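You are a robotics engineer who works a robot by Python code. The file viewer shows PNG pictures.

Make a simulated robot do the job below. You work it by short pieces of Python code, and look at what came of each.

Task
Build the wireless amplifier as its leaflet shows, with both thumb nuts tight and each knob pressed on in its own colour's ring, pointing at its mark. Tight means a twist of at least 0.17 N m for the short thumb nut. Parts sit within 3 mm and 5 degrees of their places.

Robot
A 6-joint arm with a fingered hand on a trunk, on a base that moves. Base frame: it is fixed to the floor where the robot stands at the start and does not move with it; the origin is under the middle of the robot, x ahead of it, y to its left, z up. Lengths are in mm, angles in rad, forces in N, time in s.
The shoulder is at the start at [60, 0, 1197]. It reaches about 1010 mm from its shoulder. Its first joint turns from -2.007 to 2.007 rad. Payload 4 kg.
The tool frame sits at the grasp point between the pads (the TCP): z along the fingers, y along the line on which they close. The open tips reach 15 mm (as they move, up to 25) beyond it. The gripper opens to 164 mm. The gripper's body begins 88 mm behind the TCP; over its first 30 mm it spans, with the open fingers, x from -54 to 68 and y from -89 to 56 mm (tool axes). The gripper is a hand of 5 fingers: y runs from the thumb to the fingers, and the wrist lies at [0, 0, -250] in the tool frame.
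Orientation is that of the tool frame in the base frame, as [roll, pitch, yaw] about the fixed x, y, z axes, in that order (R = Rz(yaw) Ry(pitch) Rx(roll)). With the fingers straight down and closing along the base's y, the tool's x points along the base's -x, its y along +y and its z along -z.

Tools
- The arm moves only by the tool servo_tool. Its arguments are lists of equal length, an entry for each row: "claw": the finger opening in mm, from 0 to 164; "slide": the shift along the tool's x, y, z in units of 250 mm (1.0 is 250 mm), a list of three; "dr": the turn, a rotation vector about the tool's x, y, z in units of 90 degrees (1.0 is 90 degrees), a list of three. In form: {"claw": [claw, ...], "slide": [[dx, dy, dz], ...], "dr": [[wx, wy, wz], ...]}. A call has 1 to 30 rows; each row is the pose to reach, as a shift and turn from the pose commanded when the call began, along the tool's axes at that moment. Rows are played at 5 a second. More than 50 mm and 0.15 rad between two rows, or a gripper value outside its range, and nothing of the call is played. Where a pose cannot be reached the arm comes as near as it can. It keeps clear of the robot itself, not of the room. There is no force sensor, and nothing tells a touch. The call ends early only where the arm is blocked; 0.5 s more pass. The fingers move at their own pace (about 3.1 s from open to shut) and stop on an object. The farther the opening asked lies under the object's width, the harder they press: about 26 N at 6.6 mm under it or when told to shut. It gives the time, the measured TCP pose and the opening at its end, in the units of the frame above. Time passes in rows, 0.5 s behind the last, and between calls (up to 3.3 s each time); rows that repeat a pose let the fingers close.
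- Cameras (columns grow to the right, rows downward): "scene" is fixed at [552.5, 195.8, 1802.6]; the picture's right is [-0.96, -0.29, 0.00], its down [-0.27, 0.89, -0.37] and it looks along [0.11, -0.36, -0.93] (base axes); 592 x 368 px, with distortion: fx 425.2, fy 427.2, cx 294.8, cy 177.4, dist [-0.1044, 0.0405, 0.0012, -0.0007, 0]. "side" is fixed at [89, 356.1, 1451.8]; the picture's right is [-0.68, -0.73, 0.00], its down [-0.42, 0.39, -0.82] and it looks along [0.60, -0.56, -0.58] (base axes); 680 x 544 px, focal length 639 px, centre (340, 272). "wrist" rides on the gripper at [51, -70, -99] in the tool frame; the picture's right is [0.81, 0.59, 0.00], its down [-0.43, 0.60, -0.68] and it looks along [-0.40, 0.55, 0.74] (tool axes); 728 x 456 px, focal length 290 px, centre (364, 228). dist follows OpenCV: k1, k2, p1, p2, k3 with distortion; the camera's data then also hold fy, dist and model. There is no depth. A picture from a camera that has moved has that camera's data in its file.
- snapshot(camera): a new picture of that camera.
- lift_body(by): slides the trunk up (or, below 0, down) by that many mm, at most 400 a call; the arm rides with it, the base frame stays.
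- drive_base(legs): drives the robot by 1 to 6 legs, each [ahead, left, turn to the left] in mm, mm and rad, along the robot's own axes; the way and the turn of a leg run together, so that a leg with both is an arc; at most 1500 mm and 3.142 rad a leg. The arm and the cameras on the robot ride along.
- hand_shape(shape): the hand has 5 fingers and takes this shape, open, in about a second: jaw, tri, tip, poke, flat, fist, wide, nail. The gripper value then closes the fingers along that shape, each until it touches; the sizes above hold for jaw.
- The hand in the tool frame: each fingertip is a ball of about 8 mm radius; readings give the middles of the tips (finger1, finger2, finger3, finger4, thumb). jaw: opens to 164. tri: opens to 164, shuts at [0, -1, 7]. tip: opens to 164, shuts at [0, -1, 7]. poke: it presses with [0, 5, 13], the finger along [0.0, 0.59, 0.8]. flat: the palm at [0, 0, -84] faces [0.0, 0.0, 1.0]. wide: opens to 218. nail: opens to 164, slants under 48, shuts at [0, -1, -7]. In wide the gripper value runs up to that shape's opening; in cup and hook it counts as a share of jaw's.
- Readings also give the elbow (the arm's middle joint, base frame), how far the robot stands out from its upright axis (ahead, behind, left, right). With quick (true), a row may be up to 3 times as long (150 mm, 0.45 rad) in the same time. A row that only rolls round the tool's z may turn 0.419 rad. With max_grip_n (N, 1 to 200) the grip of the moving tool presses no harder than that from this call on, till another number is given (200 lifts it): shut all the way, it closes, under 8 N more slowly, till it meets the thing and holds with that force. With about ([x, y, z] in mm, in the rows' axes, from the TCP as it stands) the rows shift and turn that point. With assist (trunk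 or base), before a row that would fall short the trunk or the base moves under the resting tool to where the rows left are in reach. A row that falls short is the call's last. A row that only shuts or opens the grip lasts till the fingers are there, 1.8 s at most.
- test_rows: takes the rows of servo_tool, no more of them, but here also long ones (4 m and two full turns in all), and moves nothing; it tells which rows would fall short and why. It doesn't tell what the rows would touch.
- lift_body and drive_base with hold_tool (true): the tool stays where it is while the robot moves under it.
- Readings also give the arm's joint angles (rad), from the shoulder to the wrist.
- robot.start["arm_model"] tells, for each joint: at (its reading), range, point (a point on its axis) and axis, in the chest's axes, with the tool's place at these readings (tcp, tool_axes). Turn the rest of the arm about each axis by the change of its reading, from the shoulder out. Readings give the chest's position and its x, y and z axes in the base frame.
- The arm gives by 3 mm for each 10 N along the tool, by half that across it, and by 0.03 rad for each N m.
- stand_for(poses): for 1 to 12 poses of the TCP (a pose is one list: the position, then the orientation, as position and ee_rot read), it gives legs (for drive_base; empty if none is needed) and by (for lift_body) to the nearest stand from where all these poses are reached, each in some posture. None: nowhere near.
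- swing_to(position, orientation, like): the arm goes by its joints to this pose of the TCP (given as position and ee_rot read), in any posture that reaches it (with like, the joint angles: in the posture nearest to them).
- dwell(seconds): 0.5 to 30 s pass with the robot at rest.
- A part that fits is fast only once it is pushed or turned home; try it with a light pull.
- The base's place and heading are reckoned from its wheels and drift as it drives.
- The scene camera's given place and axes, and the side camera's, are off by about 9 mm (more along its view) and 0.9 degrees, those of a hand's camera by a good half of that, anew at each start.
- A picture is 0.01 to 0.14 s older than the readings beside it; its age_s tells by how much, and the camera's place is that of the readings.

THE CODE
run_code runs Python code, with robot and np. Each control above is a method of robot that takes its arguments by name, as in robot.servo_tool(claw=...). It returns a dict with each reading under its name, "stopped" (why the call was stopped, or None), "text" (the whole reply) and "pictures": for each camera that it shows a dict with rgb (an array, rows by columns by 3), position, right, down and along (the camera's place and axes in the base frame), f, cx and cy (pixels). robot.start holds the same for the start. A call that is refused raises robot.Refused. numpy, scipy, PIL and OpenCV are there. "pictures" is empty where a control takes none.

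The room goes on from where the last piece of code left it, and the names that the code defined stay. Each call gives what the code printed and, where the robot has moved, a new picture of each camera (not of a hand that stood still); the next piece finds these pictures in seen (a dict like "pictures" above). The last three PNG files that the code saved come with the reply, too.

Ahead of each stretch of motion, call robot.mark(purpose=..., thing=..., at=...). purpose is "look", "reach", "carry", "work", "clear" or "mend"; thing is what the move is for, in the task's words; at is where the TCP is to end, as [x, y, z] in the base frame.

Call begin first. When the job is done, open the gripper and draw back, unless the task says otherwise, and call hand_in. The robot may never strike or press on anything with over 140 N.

Request:
begin()

```text
The code runs in /workdir/runs/start0.
t: 0.0
position: [398.2, -283.4, 1056.7]
ee_rot: [-3.141, -0.001, -3.141]
width: 164.2
shape: jaw
fingertips: [[85.1, -28.3, 6.7], [52.6, 72.7, 6.8], [-53.2, 72.6, 7.1], [-84.8, -28.3, 7.0], [0.1, -89.9, 7.1]]
joint angles: [0.698, 0.188, 0.0, 2.077, 0.0, 0.876, -2.269]
elbow: [140.2, -66.3, 1535.7]
trunk travel left (down, up): [-725.0, 265.0]
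robot x, y, heading: [1.2, -3.1, -0.0]
stands out: [494.0, 308.0, 308.0, 382.0]
chest position: [0.2, 0.3, 1196.5]
chest axes: [[1.0, 0.0, -0.0008], [0.0, 1.0, 0.0001], [0.0008, -0.0001, 1.0]]
at 0 s; pictures: scene, wrist, side
```

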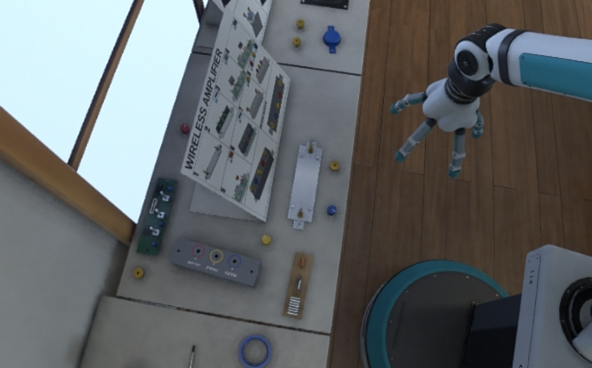

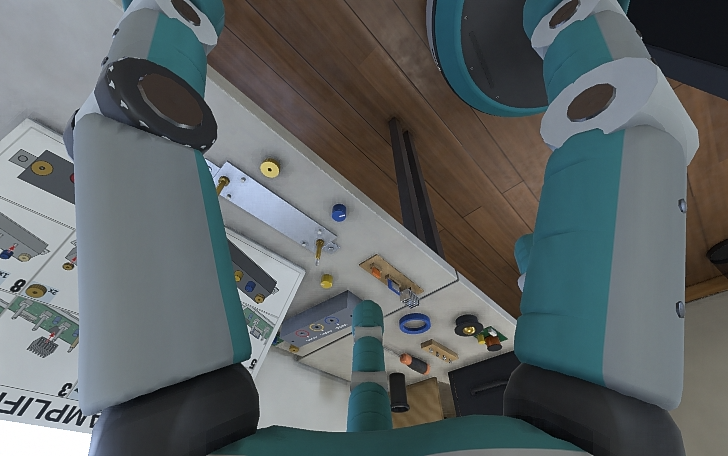

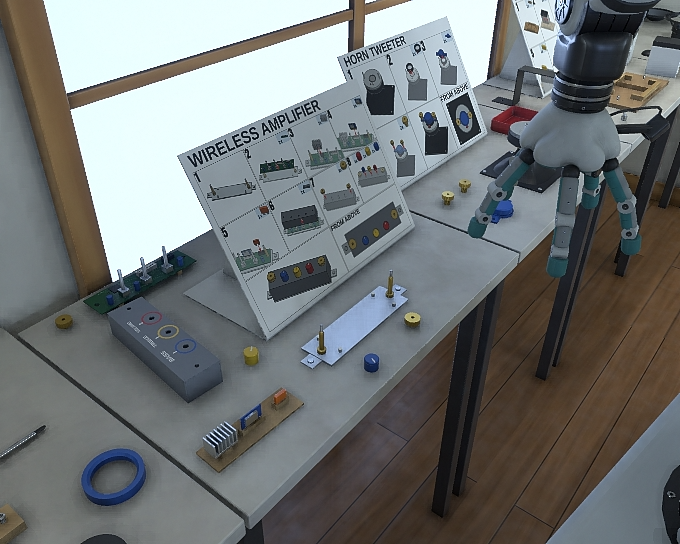

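```python
from PIL import Image
import cv2, json
S=robot.start
print(S.keys())
print(S['text'])
print(S['arm_model'])
for k,p in S['pictures'].items():
    print(k,{a:b for a,b in p.items() if a!='rgb'})
    Image.fromarray(p['rgb']).save(f'{k}0.png')
def crop(img,box,s,name):
    if isinstance(img,dict): img=img['rgb']
    im=Image.fromarray(img).crop(box)
    im=im.resize((int(im.width*s),int(im.height*s)),Image.BICUBIC)
    im.save(name)
crop(S['pictures']['side'],(170,70,430,350),5,'a.png')
crop(S['pictures']['scene'],(110,0,370,340),4,'b.png')
crop(S['pictures']['wrist'],(0,100,450,456),3,'c.png')
```

```text
dict_keys(['stopped', 'text', 't', 'position', 'ee_rot', 'width', 'shape', 'fingertips', 'joint angles', 'elbow', 'trunk travel left (down, up)', 'robot x, y, heading', 'stands out', 'chest position', 'chest axes', 'pictures', 'arm_model'])
t: 0.0
position: [398.2, -283.4, 1056.7]
ee_rot: [-3.141, -0.001, -3.141]
width: 164.2
shape: jaw
fingertips: [[85.1, -28.3, 6.7], [52.6, 72.7, 6.8], [-53.2, 72.6, 7.1], [-84.8, -28.3, 7.0], [0.1, -89.9, 7.1]]
joint angles: [0.698, 0.188, 0.0, 2.077, 0.0, 0.876, -2.269]
elbow: [140.2, -66.3, 1535.7]
trunk travel left (down, up): [-725.0, 265.0]
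robot x, y, heading: [1.2, -3.1, -0.0]
stands out: [494.0, 308.0, 308.0, 382.0]
chest position: [0.2, 0.3, 1196.5]
chest axes: [[1.0, 0.0, -0.0008], [0.0, 1.0, 0.0001], [0.0008, -0.0001, 1.0]]
{'at': [0.69883, 0.18867, 0.0, 2.07712, -0.00017, 0.87563, -2.26963], 'range': [[-1.95477, 1.95477], [-0.31416, 2.70526], [0.0, 0.0], [0.03491, 2.56563], [-2.86234, 2.86234], [-1.41372, 1.41372], [-3.00197, 3.00197]], 'point': [[59.2, 0.1, -99.6], [59.1, 0.1, 0.4], [74.2, -12.7, 104.3], [138.8, -67.1, 339.6], [234.0, -147.1, 286.8], [395.8, -282.9, 110.9], [395.8, -282.9, 40.9]], 'axis': [[0.0008, -0.0001, -1.0], [0.6433, 0.7656, 0.0004], [0.0, 0.0, 0.0], [0.6433, 0.7656, 0.0004], [0.5885, -0.4941, -0.6399], [0.6433, 0.7656, 0.0004], [0.0008, -0.0002, -1.0]], 'slides': [False, False, False, False, False, False, False], 'tcp': [396.0, -282.9, -139.1], 'tool_axes': [[-1.0, 0.0, -0.0008], [0.0, 1.0, -0.0002], [0.0008, -0.0002, -1.0]]}
scene {'position': array([ 552.5,  195.8, 1802.6]), 'right': array([-0.9573, -0.2889,  0.    ]), 'down': array([-0.2679,  0.8875, -0.3749]), 'along': array([ 0.1083, -0.3589, -0.927 ]), 'f': 425.2, 'cx': 294.8, 'cy': 177.4, 'fy': 427.2, 'dist': array([-0.1044,  0.0405,  0.0012, -0.0007,  0.    ]), 'model': 'radial', 'age_s': 0.019}
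wrist {'position': array([ 346.9, -351.2, 1156. ]), 'right': array([-8.083e-01,  5.888e-01,  7.000e-04]), 'down': array([0.4337, 0.5947, 0.6769]), 'along': array([ 0.3981,  0.5474, -0.7361]), 'f': 290.4, 'cx': 364.0, 'cy': 228.0, 'age_s': 0.022}
side {'position': array([  89. ,  356.1, 1451.8]), 'right': array([-0.6802, -0.733 ,  0.    ]), 'down': array([-0.4224,  0.392 , -0.8173]), 'along': array([ 0.5991, -0.5559, -0.5762]), 'f': 639.2, 'cx': 340.0, 'cy': 272.0, 'age_s': 0.051}
at 0 s; pictures: a.png, b.png, c.png
```

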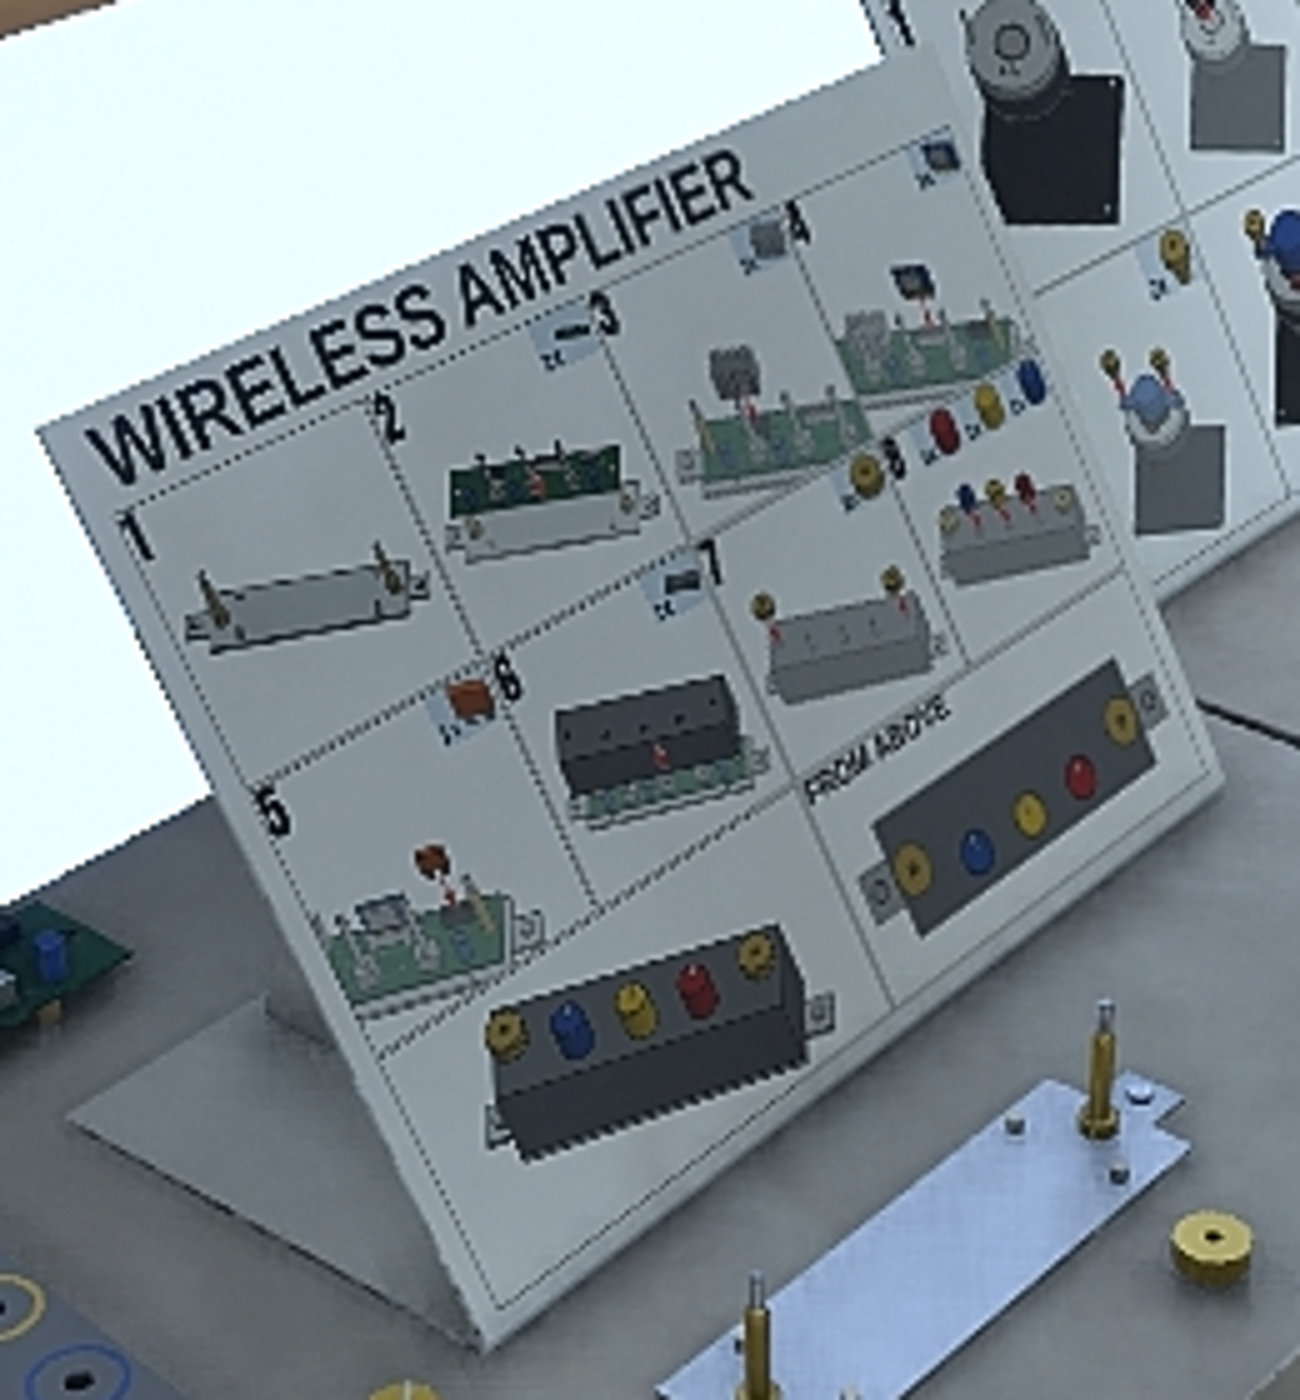

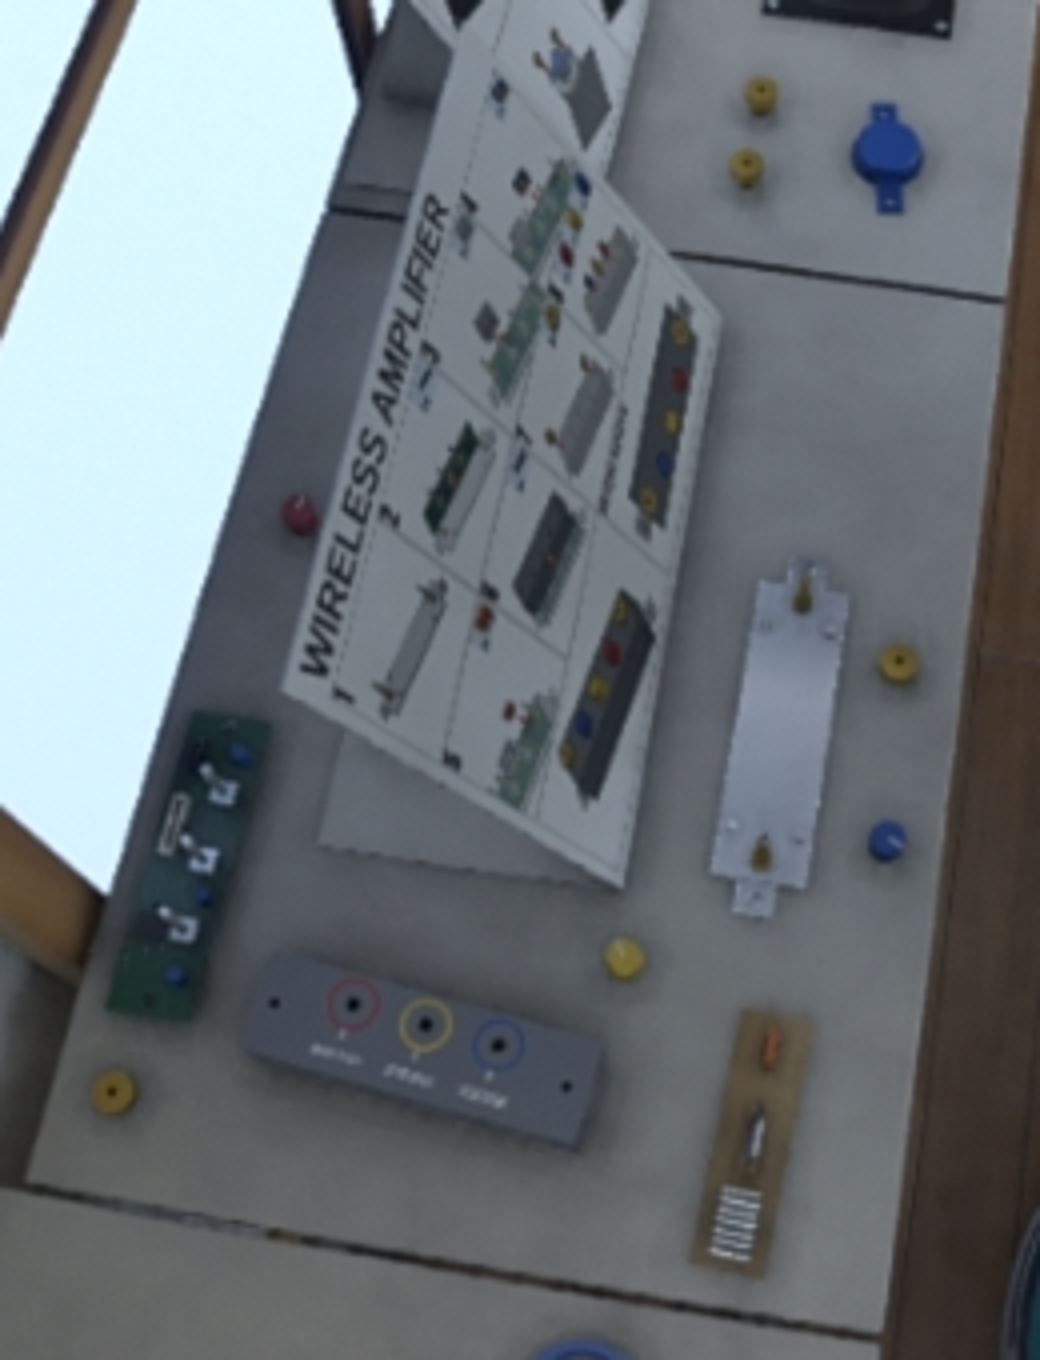

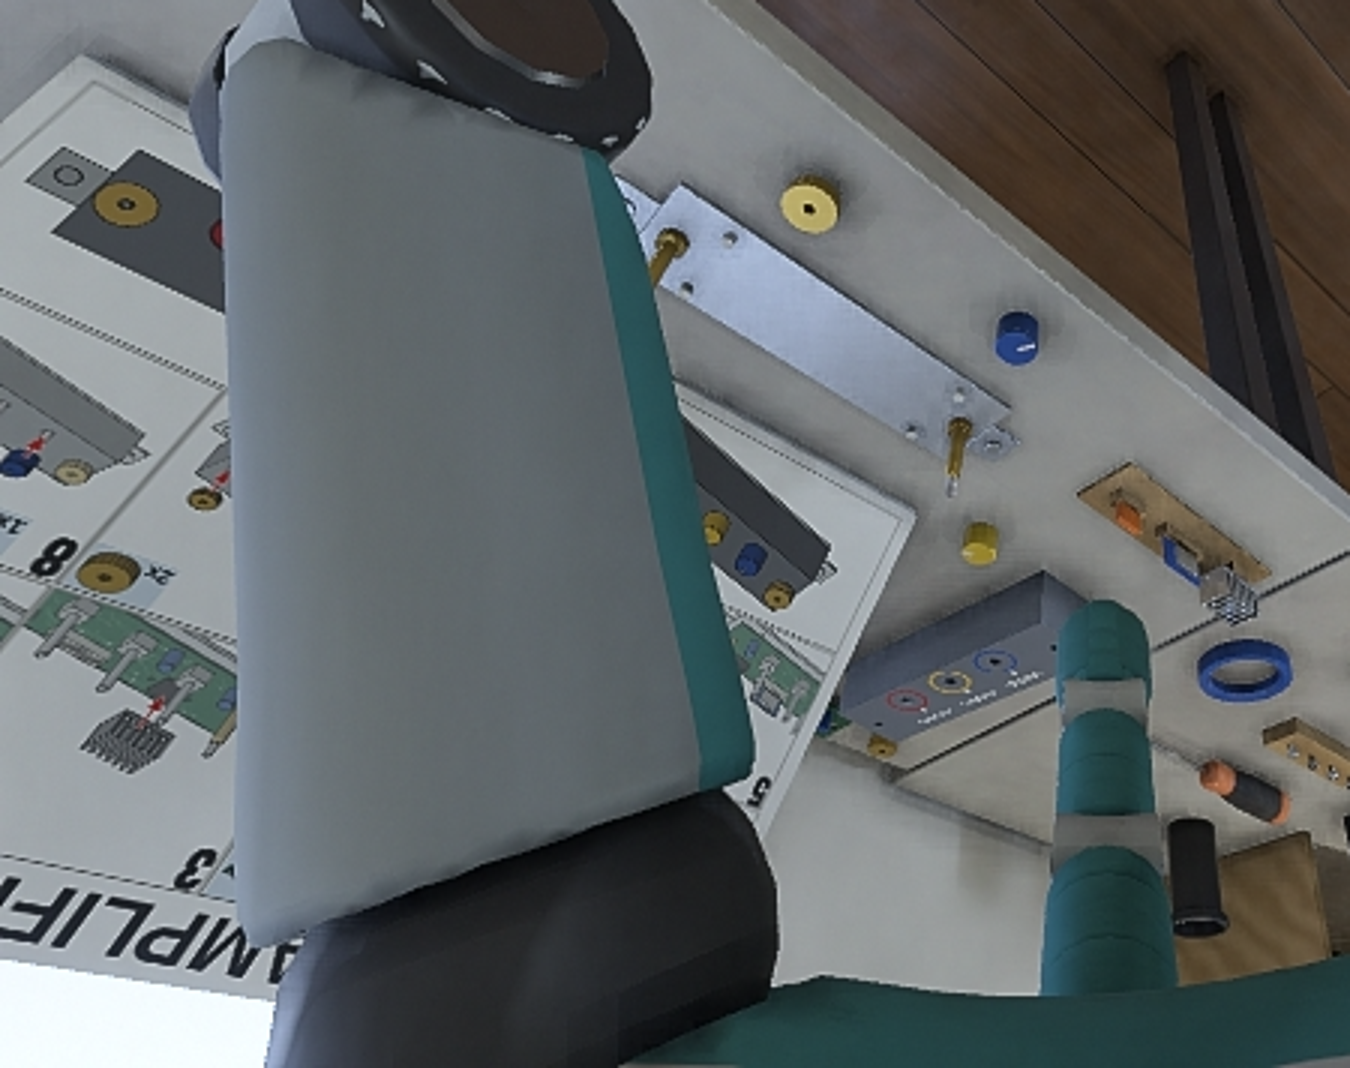

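```python
P0=S['pictures']
crop(P0['side'],(40,230,240,410),6,'a.png')
crop(P0['side'],(185,255,435,480),5,'b.png')
crop(P0['scene'],(120,165,280,295),8,'c.png')
```

```text
at 0 s; pictures: a.png, b.png, c.png
```

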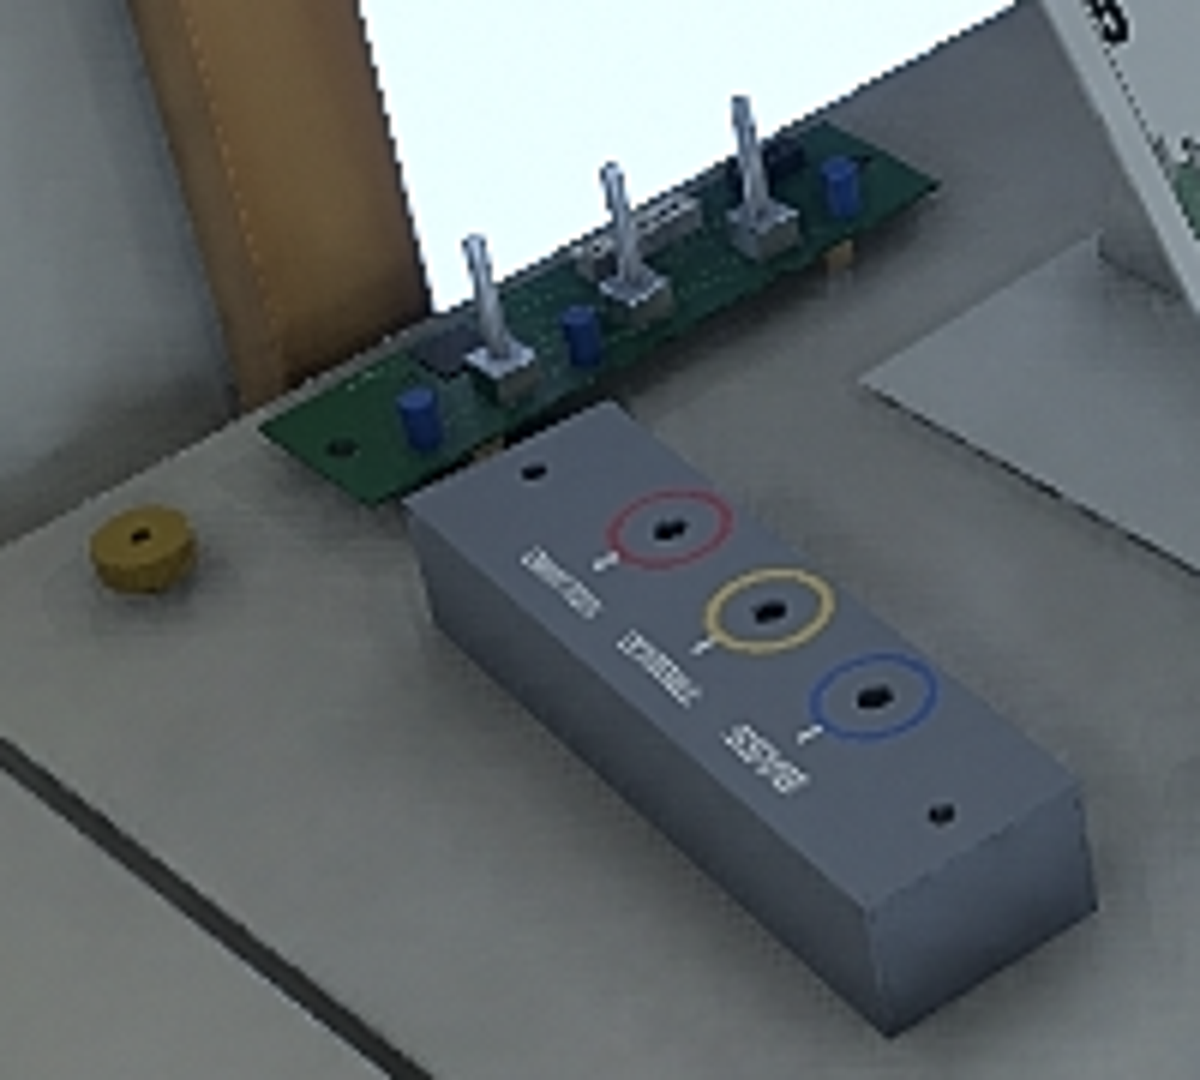

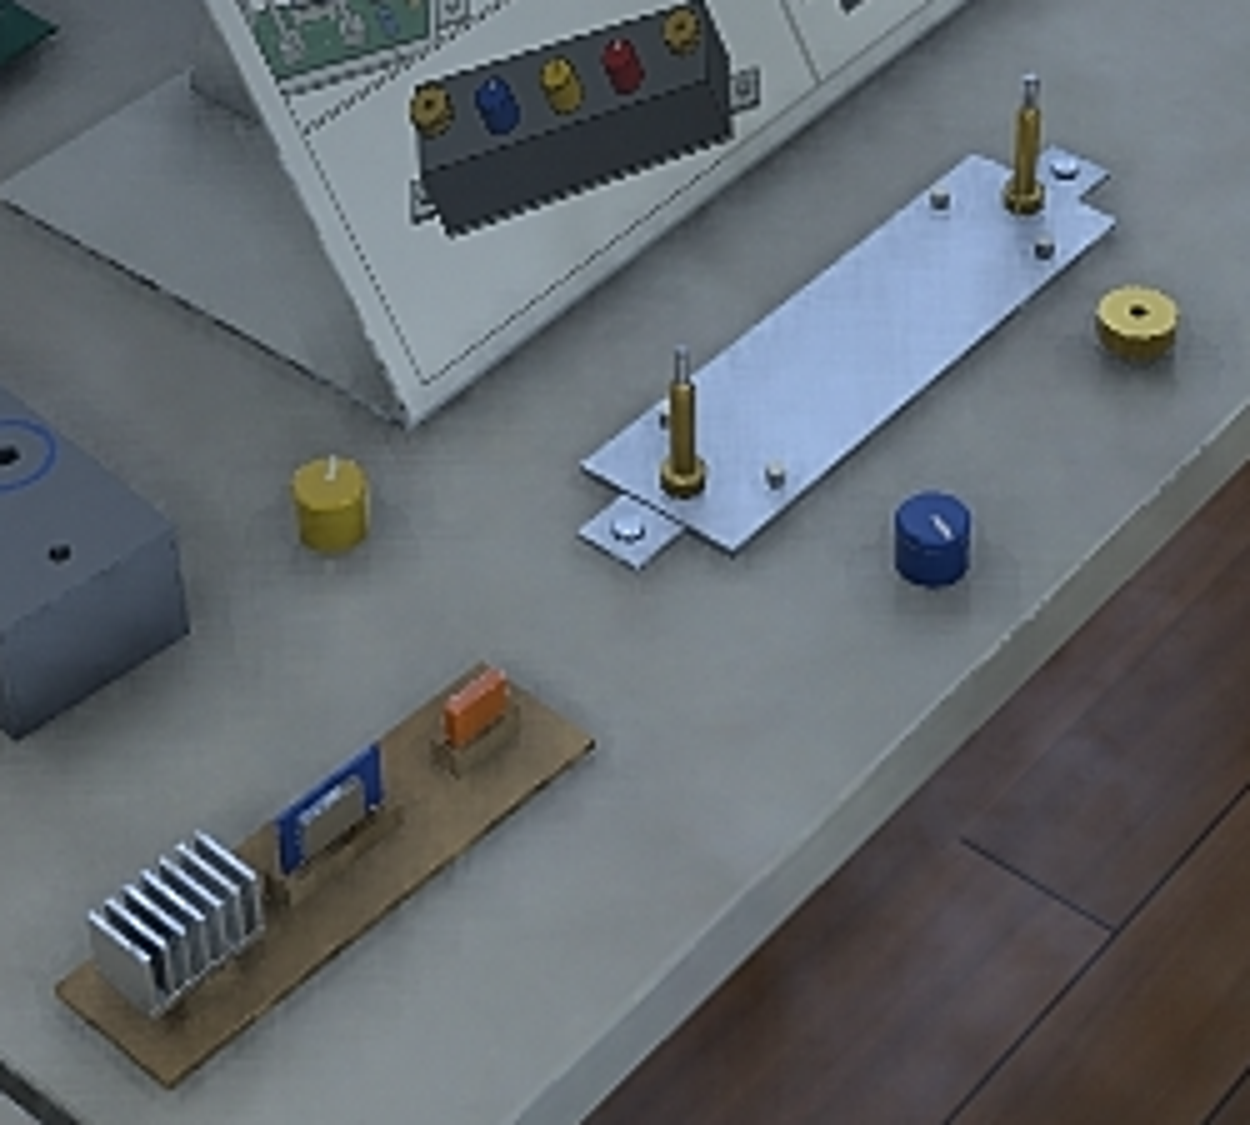

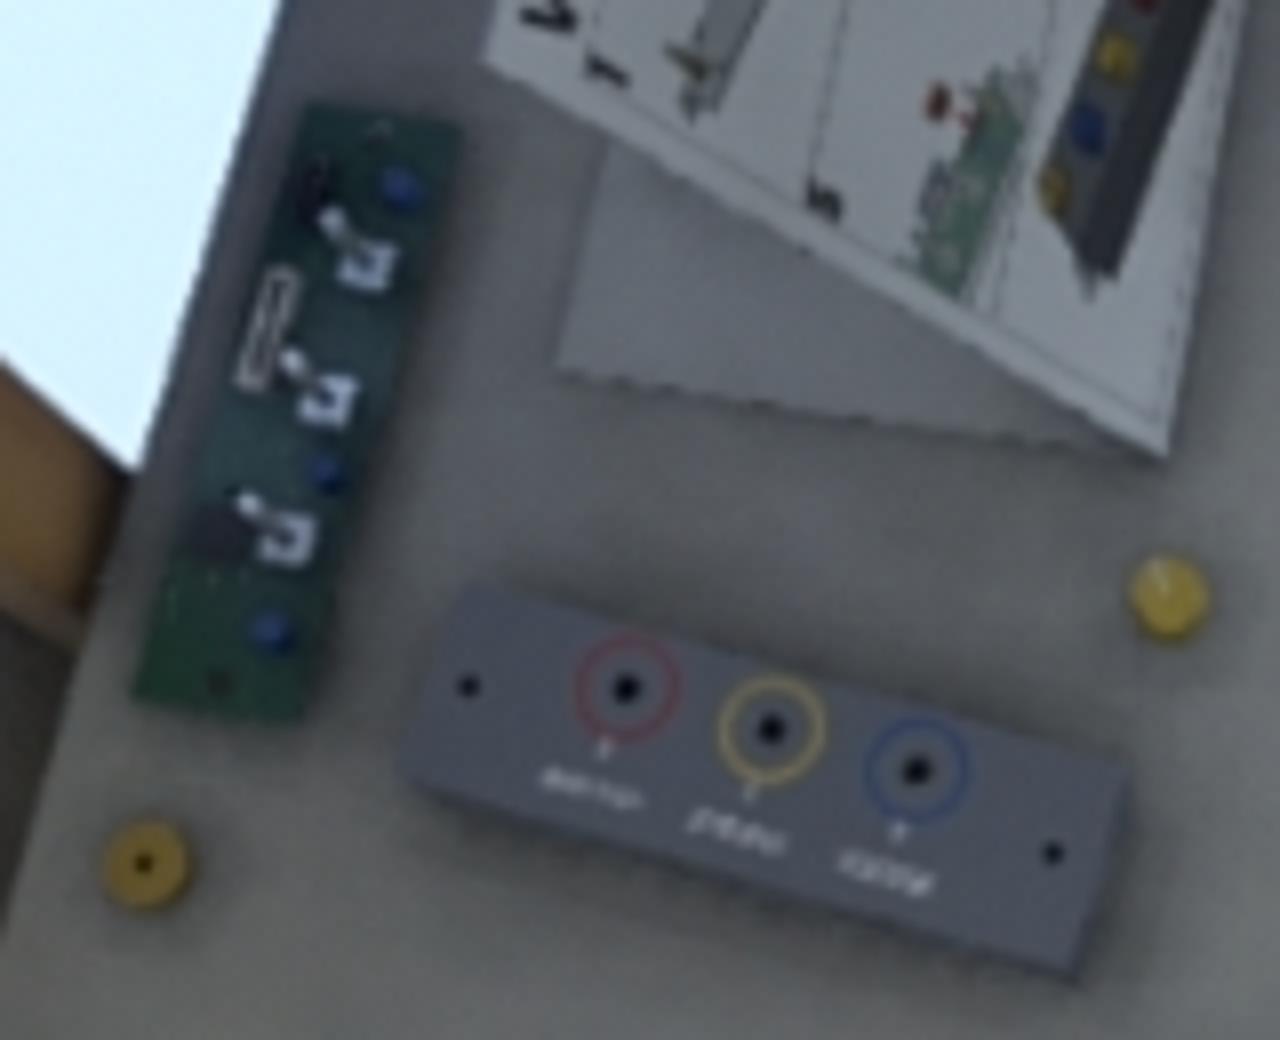

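```python
def avg(cam,n=8):
    ims=[];p=None
    for i in range(n):
        r=robot.snapshot(camera=cam); p=r['pictures'][cam]; ims.append(p['rgb'].astype(float))
    q=dict(p); q['rgb']=np.clip(np.mean(ims,0)+.5,0,255).astype(np.uint8); q['t']=r.get('t')
    return q,ims
r=robot.snapshot(camera='side'); print(r['text'], r.keys())
side0,ims=avg('side',6)
print(np.std(ims,0).mean())
scene0,ims=avg('scene',6)
print(np.std(ims,0).mean())
wrist0,ims=avg('wrist',6)
print(np.std(ims,0).mean())
def ray(p,uv):
    u,v=uv
    fy=p.get('fy',p['f'])
    if 'dist' in p:
        K=np.array([[p['f'],0,p['cx']],[0,fy,p['cy']],[0,0,1]])
        x,y=cv2.undistortPoints(np.array([[[u,v]]],float),K,np.array(p['dist'],float))[0,0]
    else: x,y=(u-p['cx'])/p['f'],(v-p['cy'])/fy
    d=np.array(p['right'])*x+np.array(p['down'])*y+np.array(p['along'])
    return np.array(p['position'],float),d/np.linalg.norm(d)
def proj(p,X):
    X=np.atleast_2d(np.array(X,float))-np.array(p['position'])
    z=X@np.array(p['along']); x=X@np.array(p['right'])/z; y=X@np.array(p['down'])/z
    if 'dist' in p:
        k1,k2,p1,p2,k3=p['dist']; r2=x*x+y*y; s=1+k1*r2+k2*r2**2+k3*r2**3
        x,y=x*s+2*p1*x*y+p2*(r2+2*x*x), y*s+p1*(r2+2*y*y)+2*p2*x*y
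    return np.stack([x*p['f']+p['cx'],y*p.get('fy',p['f'])+p['cy']],-1).squeeze()
def tri(*obs):
    A=np.zeros((3,3));b=np.zeros(3);rs=[]
    for p,uv in obs:
        o,d=ray(p,uv);M=np.eye(3)-np.outer(d,d);A+=M;b+=M@o;rs.append((o,M))
    X=np.linalg.solve(A,b)
    return X,[round(float(np.linalg.norm(M@(X-o))),1) for o,M in rs]
def onz(p,uv,z):
    o,d=ray(p,uv);return o+d*(z-o[2])/d[2]
np.set_printoptions(precision=2,suppress=True,linewidth=150)
pts={
'nutA top':((412.5,317.3),(334.8,165.5),(269.7,169.3)),
'blue top':((371.5,358.6),(331.8,210.2),(339,215)),
'yellow top':((251.2,351.5),(266.1,239.6),(326.8,279.5)),
'nutB top':((63.5,319.5),(138,273),None),
'cover h1':((129,308.5),(178.6,250.6),None),
'cover h2':((197,365.5),(251.5,271.5),None),
'cover yellow':((168.3,331.8),(216.4,256.1),(316.5,327)),
'pcb h1':((97,304.5),(147.3,250.3),None),
'screw near':((310.6,360.8),(298.6,224.5),(331,247.5)),
}
for k,(a,b,c) in pts.items():
    print(k,*tri((side0,a),(scene0,b)), *(tri((side0,a),(scene0,b),(wrist0,c)) if c else ()))
crop(side0,(170,70,430,350),5,'a.png')
```

```text
taken dict_keys(['stopped', 'text', 'taken', 'pictures'])
0.655730419968517
0.653445859546024
3.4234548495740293
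nutA top [ 578.09 -246.64  822.66] [3.4, 3.4] [ 579.72 -254.85  810.01] [6.7, 5.2, 5.3]
blue top [ 554.64 -131.49  824.44] [4.5, 4.5] [ 554.95 -137.12  812.61] [7.4, 5.8, 6.4]
yellow top [684.84 -16.75 822.81] [3.3, 3.3] [685.8  -20.32 808.96] [9.1, 4.3, 9.5]
nutB top [947.99 147.86 817.25] [0.7, 0.7]
cover h1 [866.6   73.62 846.26] [1.0, 1.0]
cover h2 [690.7   67.27 845.53] [2.8, 2.8]
cover yellow [778.6   58.77 846.01] [1.9, 1.9] [777.84  58.86 841.47] [4.5, 2.7, 5.7]
pcb h1 [948.6   92.14 816.9 ] [0.5, 0.5]
screw near [623.26 -77.45 808.25] [2.9, 2.9] [622.82 -80.07 799.77] [6.1, 3.7, 6.6]
at 0 s; pictures: a.png
```

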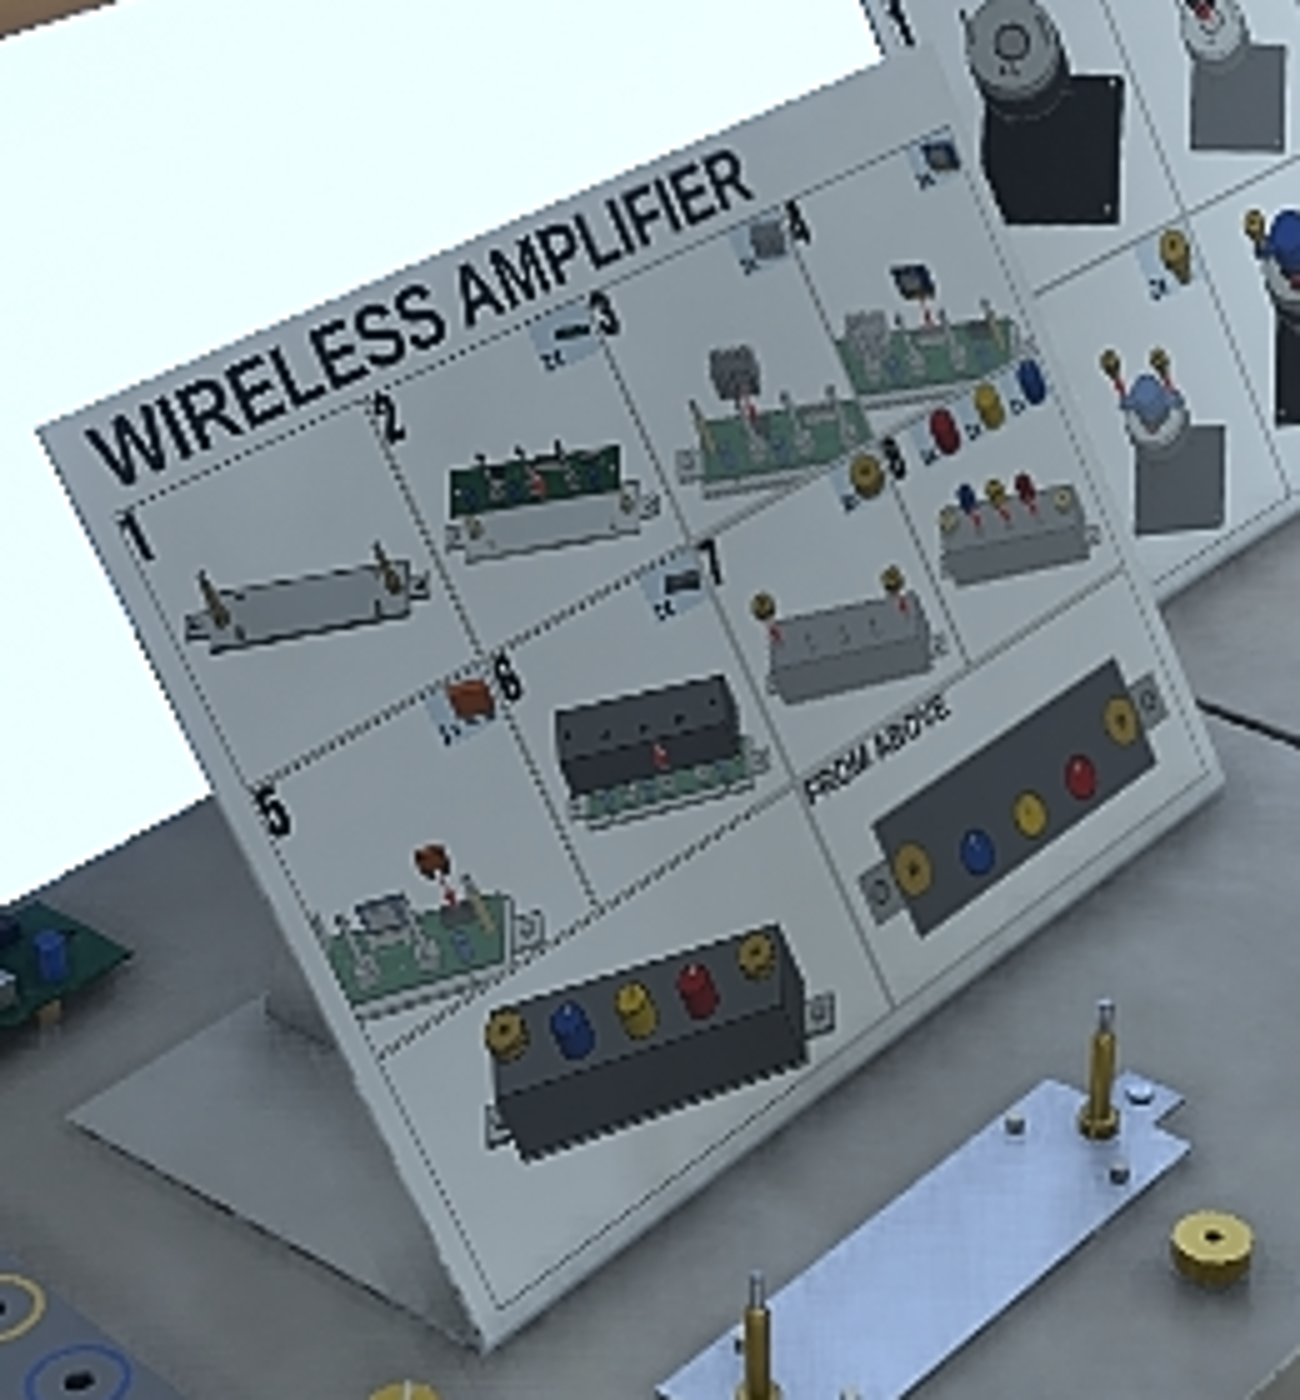

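```python
pts={
'leaf TL':((177.6,155.8),(180.5,173)),
'leaf BL':((266.8,340.5),(265.8,221.5)),
'leaf BR':((414.5,226),(290,78.5)),
'foot L':((183.5,293.5),(189.8,211.3)),
'table corner FL':((246.5,530),(330.5,333.5)),
'table corner BL':((17,334),(116.5,295.5)),
'table corner FR':((520,252),(361,74.5)),
'post near top':((321.4,324.5),(300.8,210)),
'post far top':((391.2,270),(310.7,143.8)),
}
for k,(a,b) in pts.items():
    print(k,*tri((side0,a),(scene0,b)))
print('red',onz(scene0,(184.8,128),822),onz(scene0,(184.8,128),815))
print('leaf TR', onz(side0,(357,79),1040))
print('table BR', onz(scene0,(192.5,52),802))
crop(scene0,(0,0,400,368),3,'a.png')
crop(side0,(0,0,680,544),2,'b.png')
crop(wrist0,(0,0,728,456),2,'c.png')
```

```text
leaf TL [ 845.54  -35.41 1070.73] [1.4, 1.4]
leaf BL [702.48 -60.17 807.5 ] [1.1, 1.1]
leaf BR [ 765.51 -465.99  815.77] [0.8, 0.8]
foot L [889.4  -29.73 808.99] [1.0, 1.0]
table corner FL [482.26 141.55 777.97] [1.5, 1.5]
table corner BL [981.21 210.78 803.5 ] [0.6, 0.6]
table corner FR [ 578.53 -541.44  811.83] [2.1, 2.1]
post near top [623.44 -97.98 864.61] [4.4, 4.4]
post far top [ 647.74 -267.54  865.85] [4.8, 4.8]
red [ 984.59 -233.99  822.  ] [ 987.68 -237.06  815.  ]
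leaf TR [ 974.73 -511.13 1040.  ]
table BR [1070.35 -482.97  802.  ]
at 0 s; pictures: a.png, b.png, c.png
```

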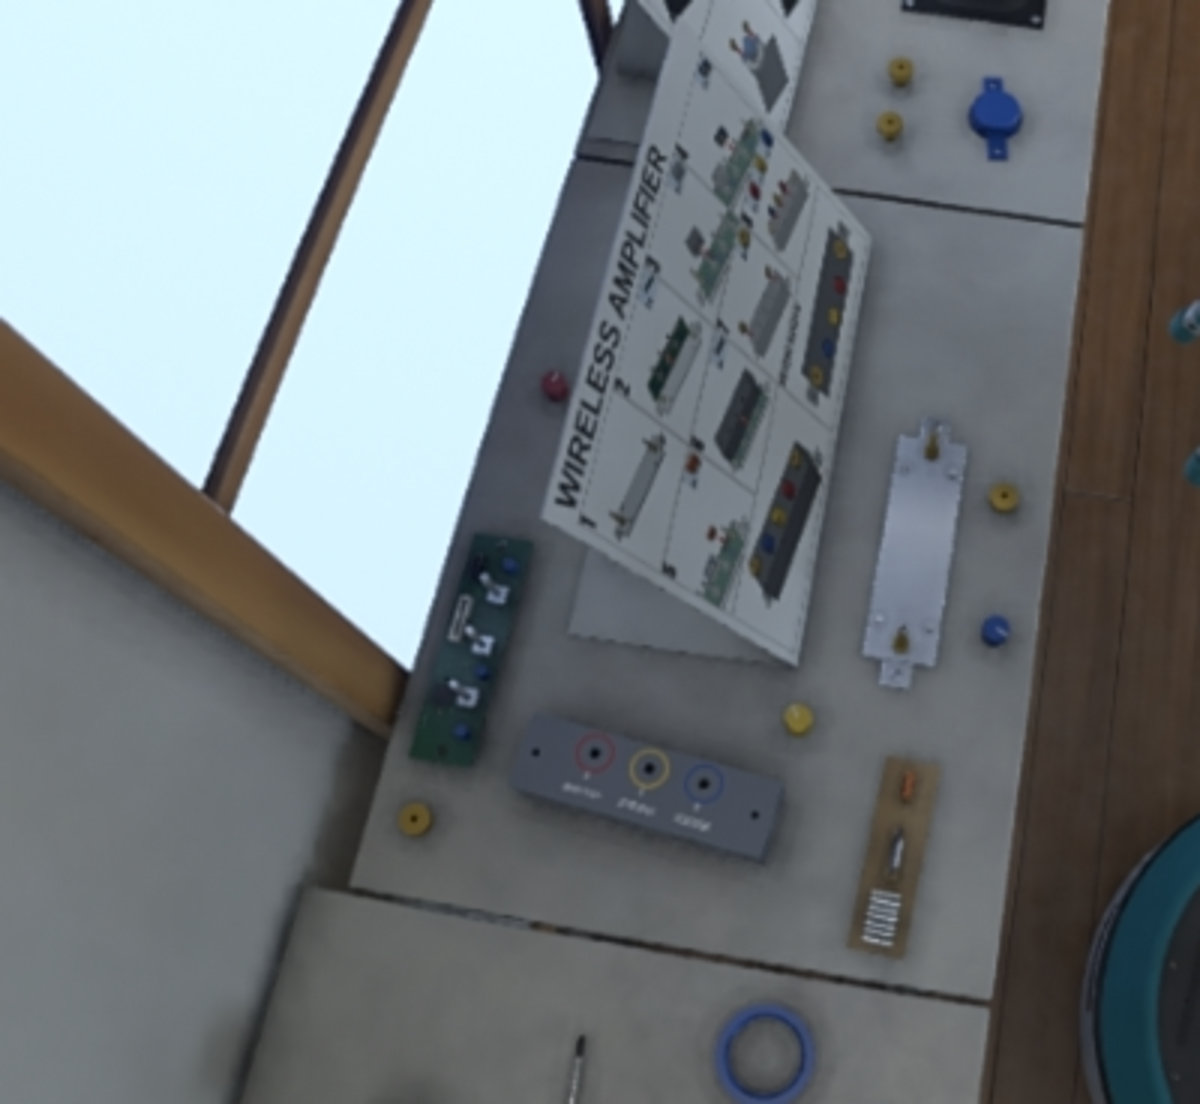

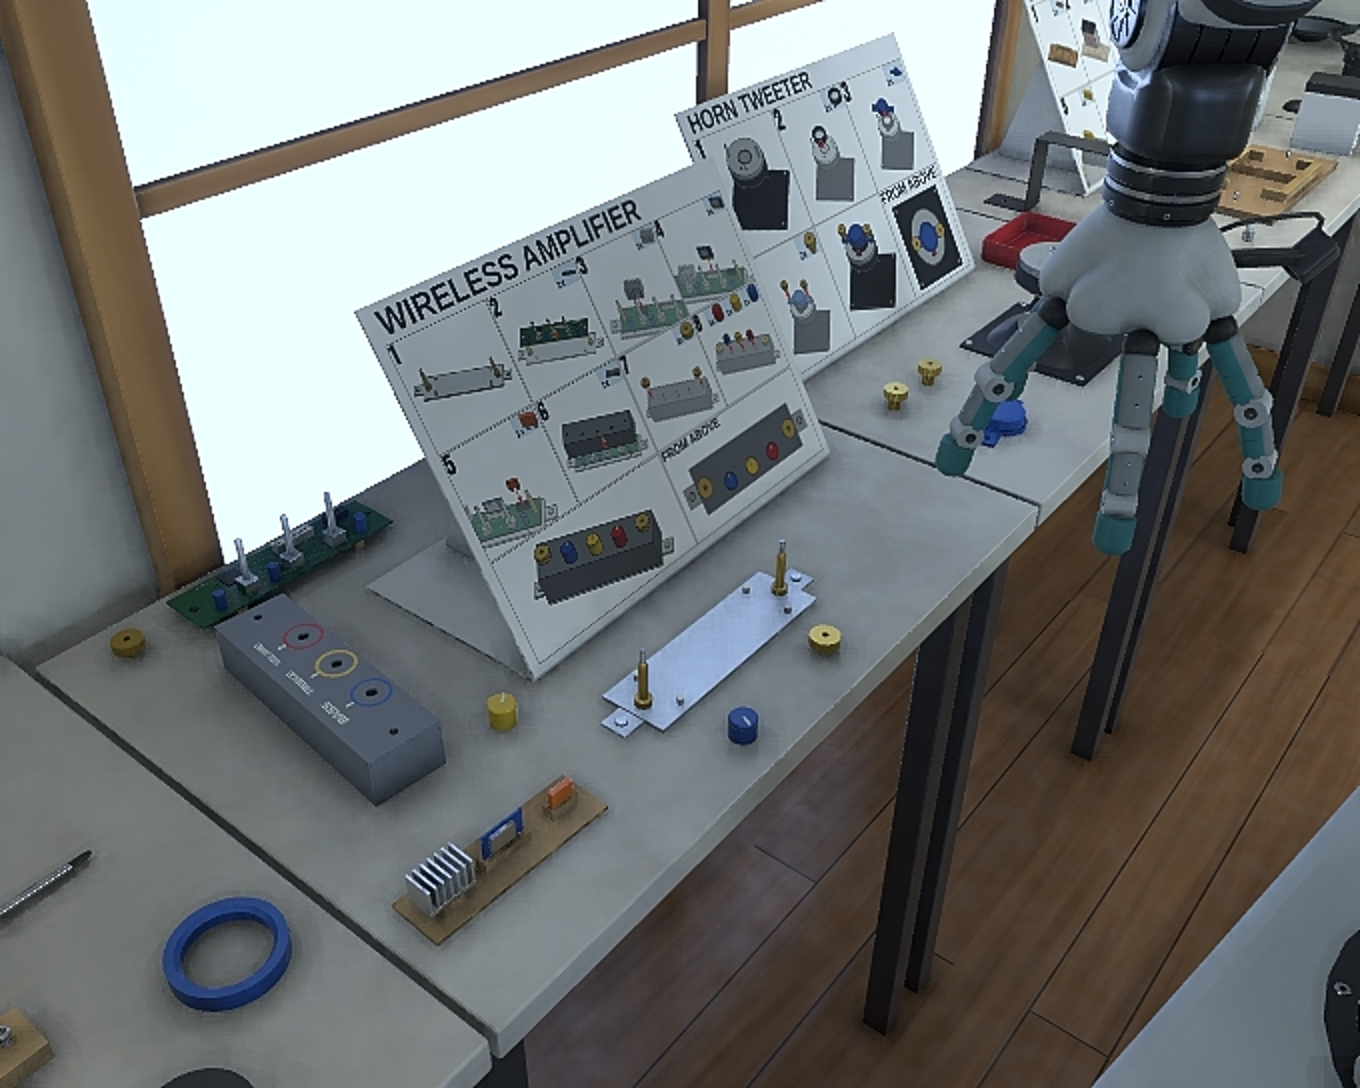

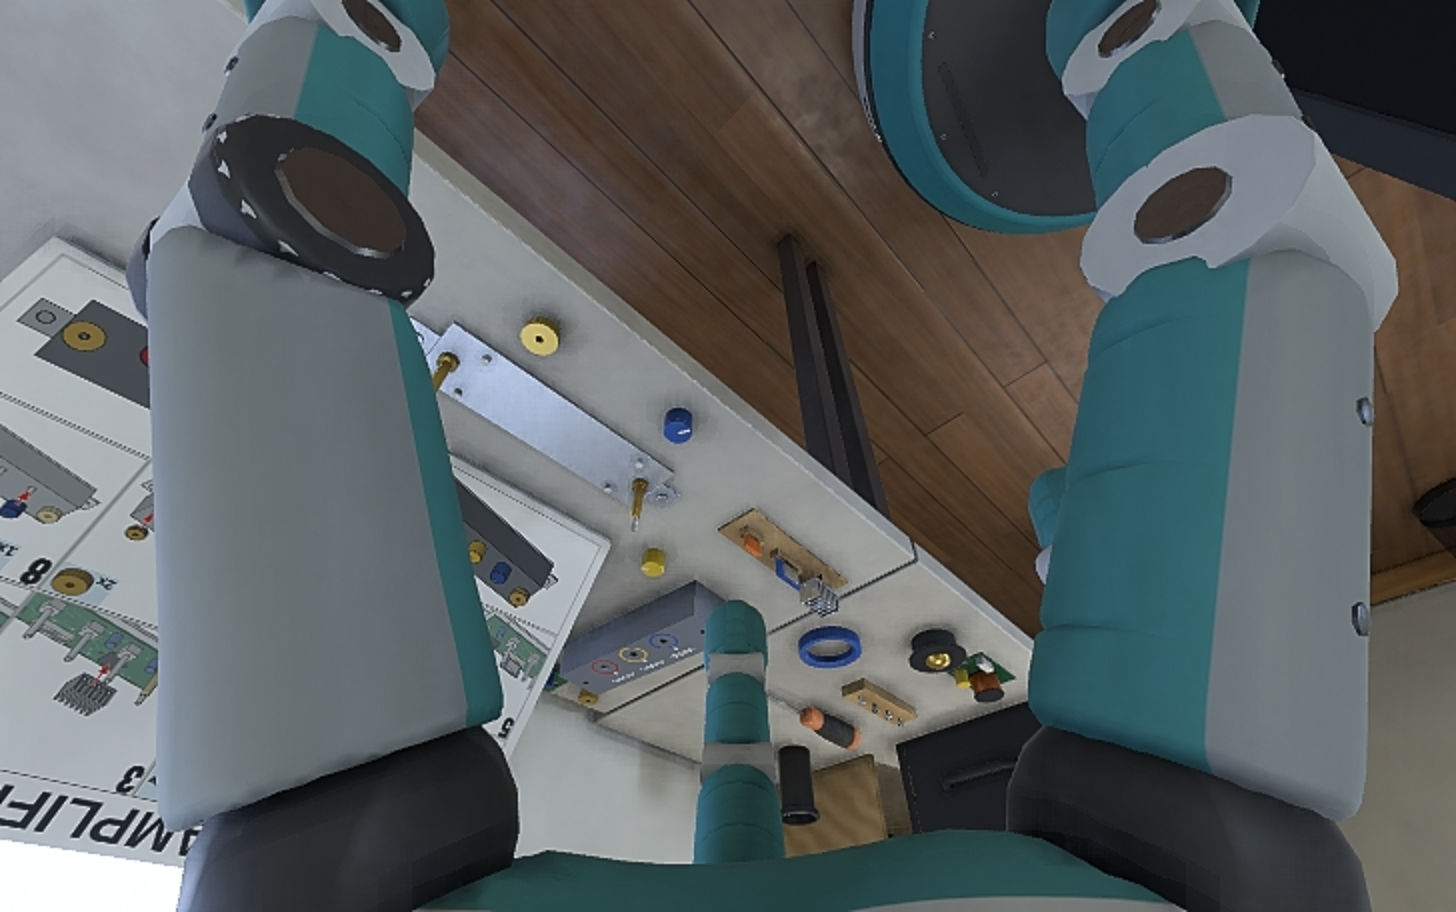

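```python
print('bar/post upper',*tri((side0,(66,94)),(scene0,(67,163))))
print('bar/post lower',*tri((side0,(70,108.5)),(scene0,(77,171))))
print('leg L',onz(wrist0,(392,118),0),onz(wrist0,(406,131),0))
print('leg R',onz(side0,(440,517),0),onz(side0,(459,497),0))
def plane(p,a,b):
    o,d1=ray(p,a);_,d2=ray(p,b);n=np.cross(d1,d2);return o,n/np.linalg.norm(n)
o,n=plane(side0,(679,393),(546,543))
for uv in [(527,252),(520,310),(511,366)]:
    o2,d=ray(scene0,uv);print('chest edge',o2+d*((o-o2)@n)/(d@n))
for uv in [(362,340),(380,290),(430,261)]: print('base rim',onz(scene0,uv,280),onz(scene0,uv,100))
crop(scene0,(340,200,592,368),5,'a.png')
down=[np.pi,0,np.pi]
for ps in ([[960,5,815]],[[986,-236,812]],[[948,148,810]],[[555,-137,812]],[[960,5,815],[986,-236,812],[948,148,810],[555,-137,812],[635,-185,900]]):
    r=robot.stand_for(poses=[p+down for p in ps]);print(r['text'])
```

```text
bar/post upper [1030.34   26.61 1126.16] [1.8, 1.8]
bar/post lower [1016.18   31.09 1109.3 ] [1.8, 1.8]
leg L [528.48  90.15   0.  ] [510.71 170.17   0.  ]
leg R [ 628.91 -493.18    0.  ] [ 633.13 -575.55    0.  ]
chest edge [ 180.17  -85.05 1031.57]
chest edge [ 180.76   24.3  1029.76]
chest edge [ 182.18  122.09 1024.08]
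base rim [340.53 107.56 280.  ] [315.47  97.13 100.  ]
base rim [319.63 -72.71 280.  ] [ 292.11 -104.45  100.  ]
base rim [ 166.77 -224.02  280.  ] [ 121.17 -273.65  100.  ]
legs: [[375.0, -225.0, 0.0]]
by: 0.0
legs: [[375.0, -225.0, 0.0]]
by: 0.0
legs: [[375.0, -225.0, 0.0]]
by: -100.0
legs: []
by: 0.0
legs: [[375.0, -225.0, 0.0]]
by: 200.0
at 0 s; pictures: scene, wrist, side, a.png
```

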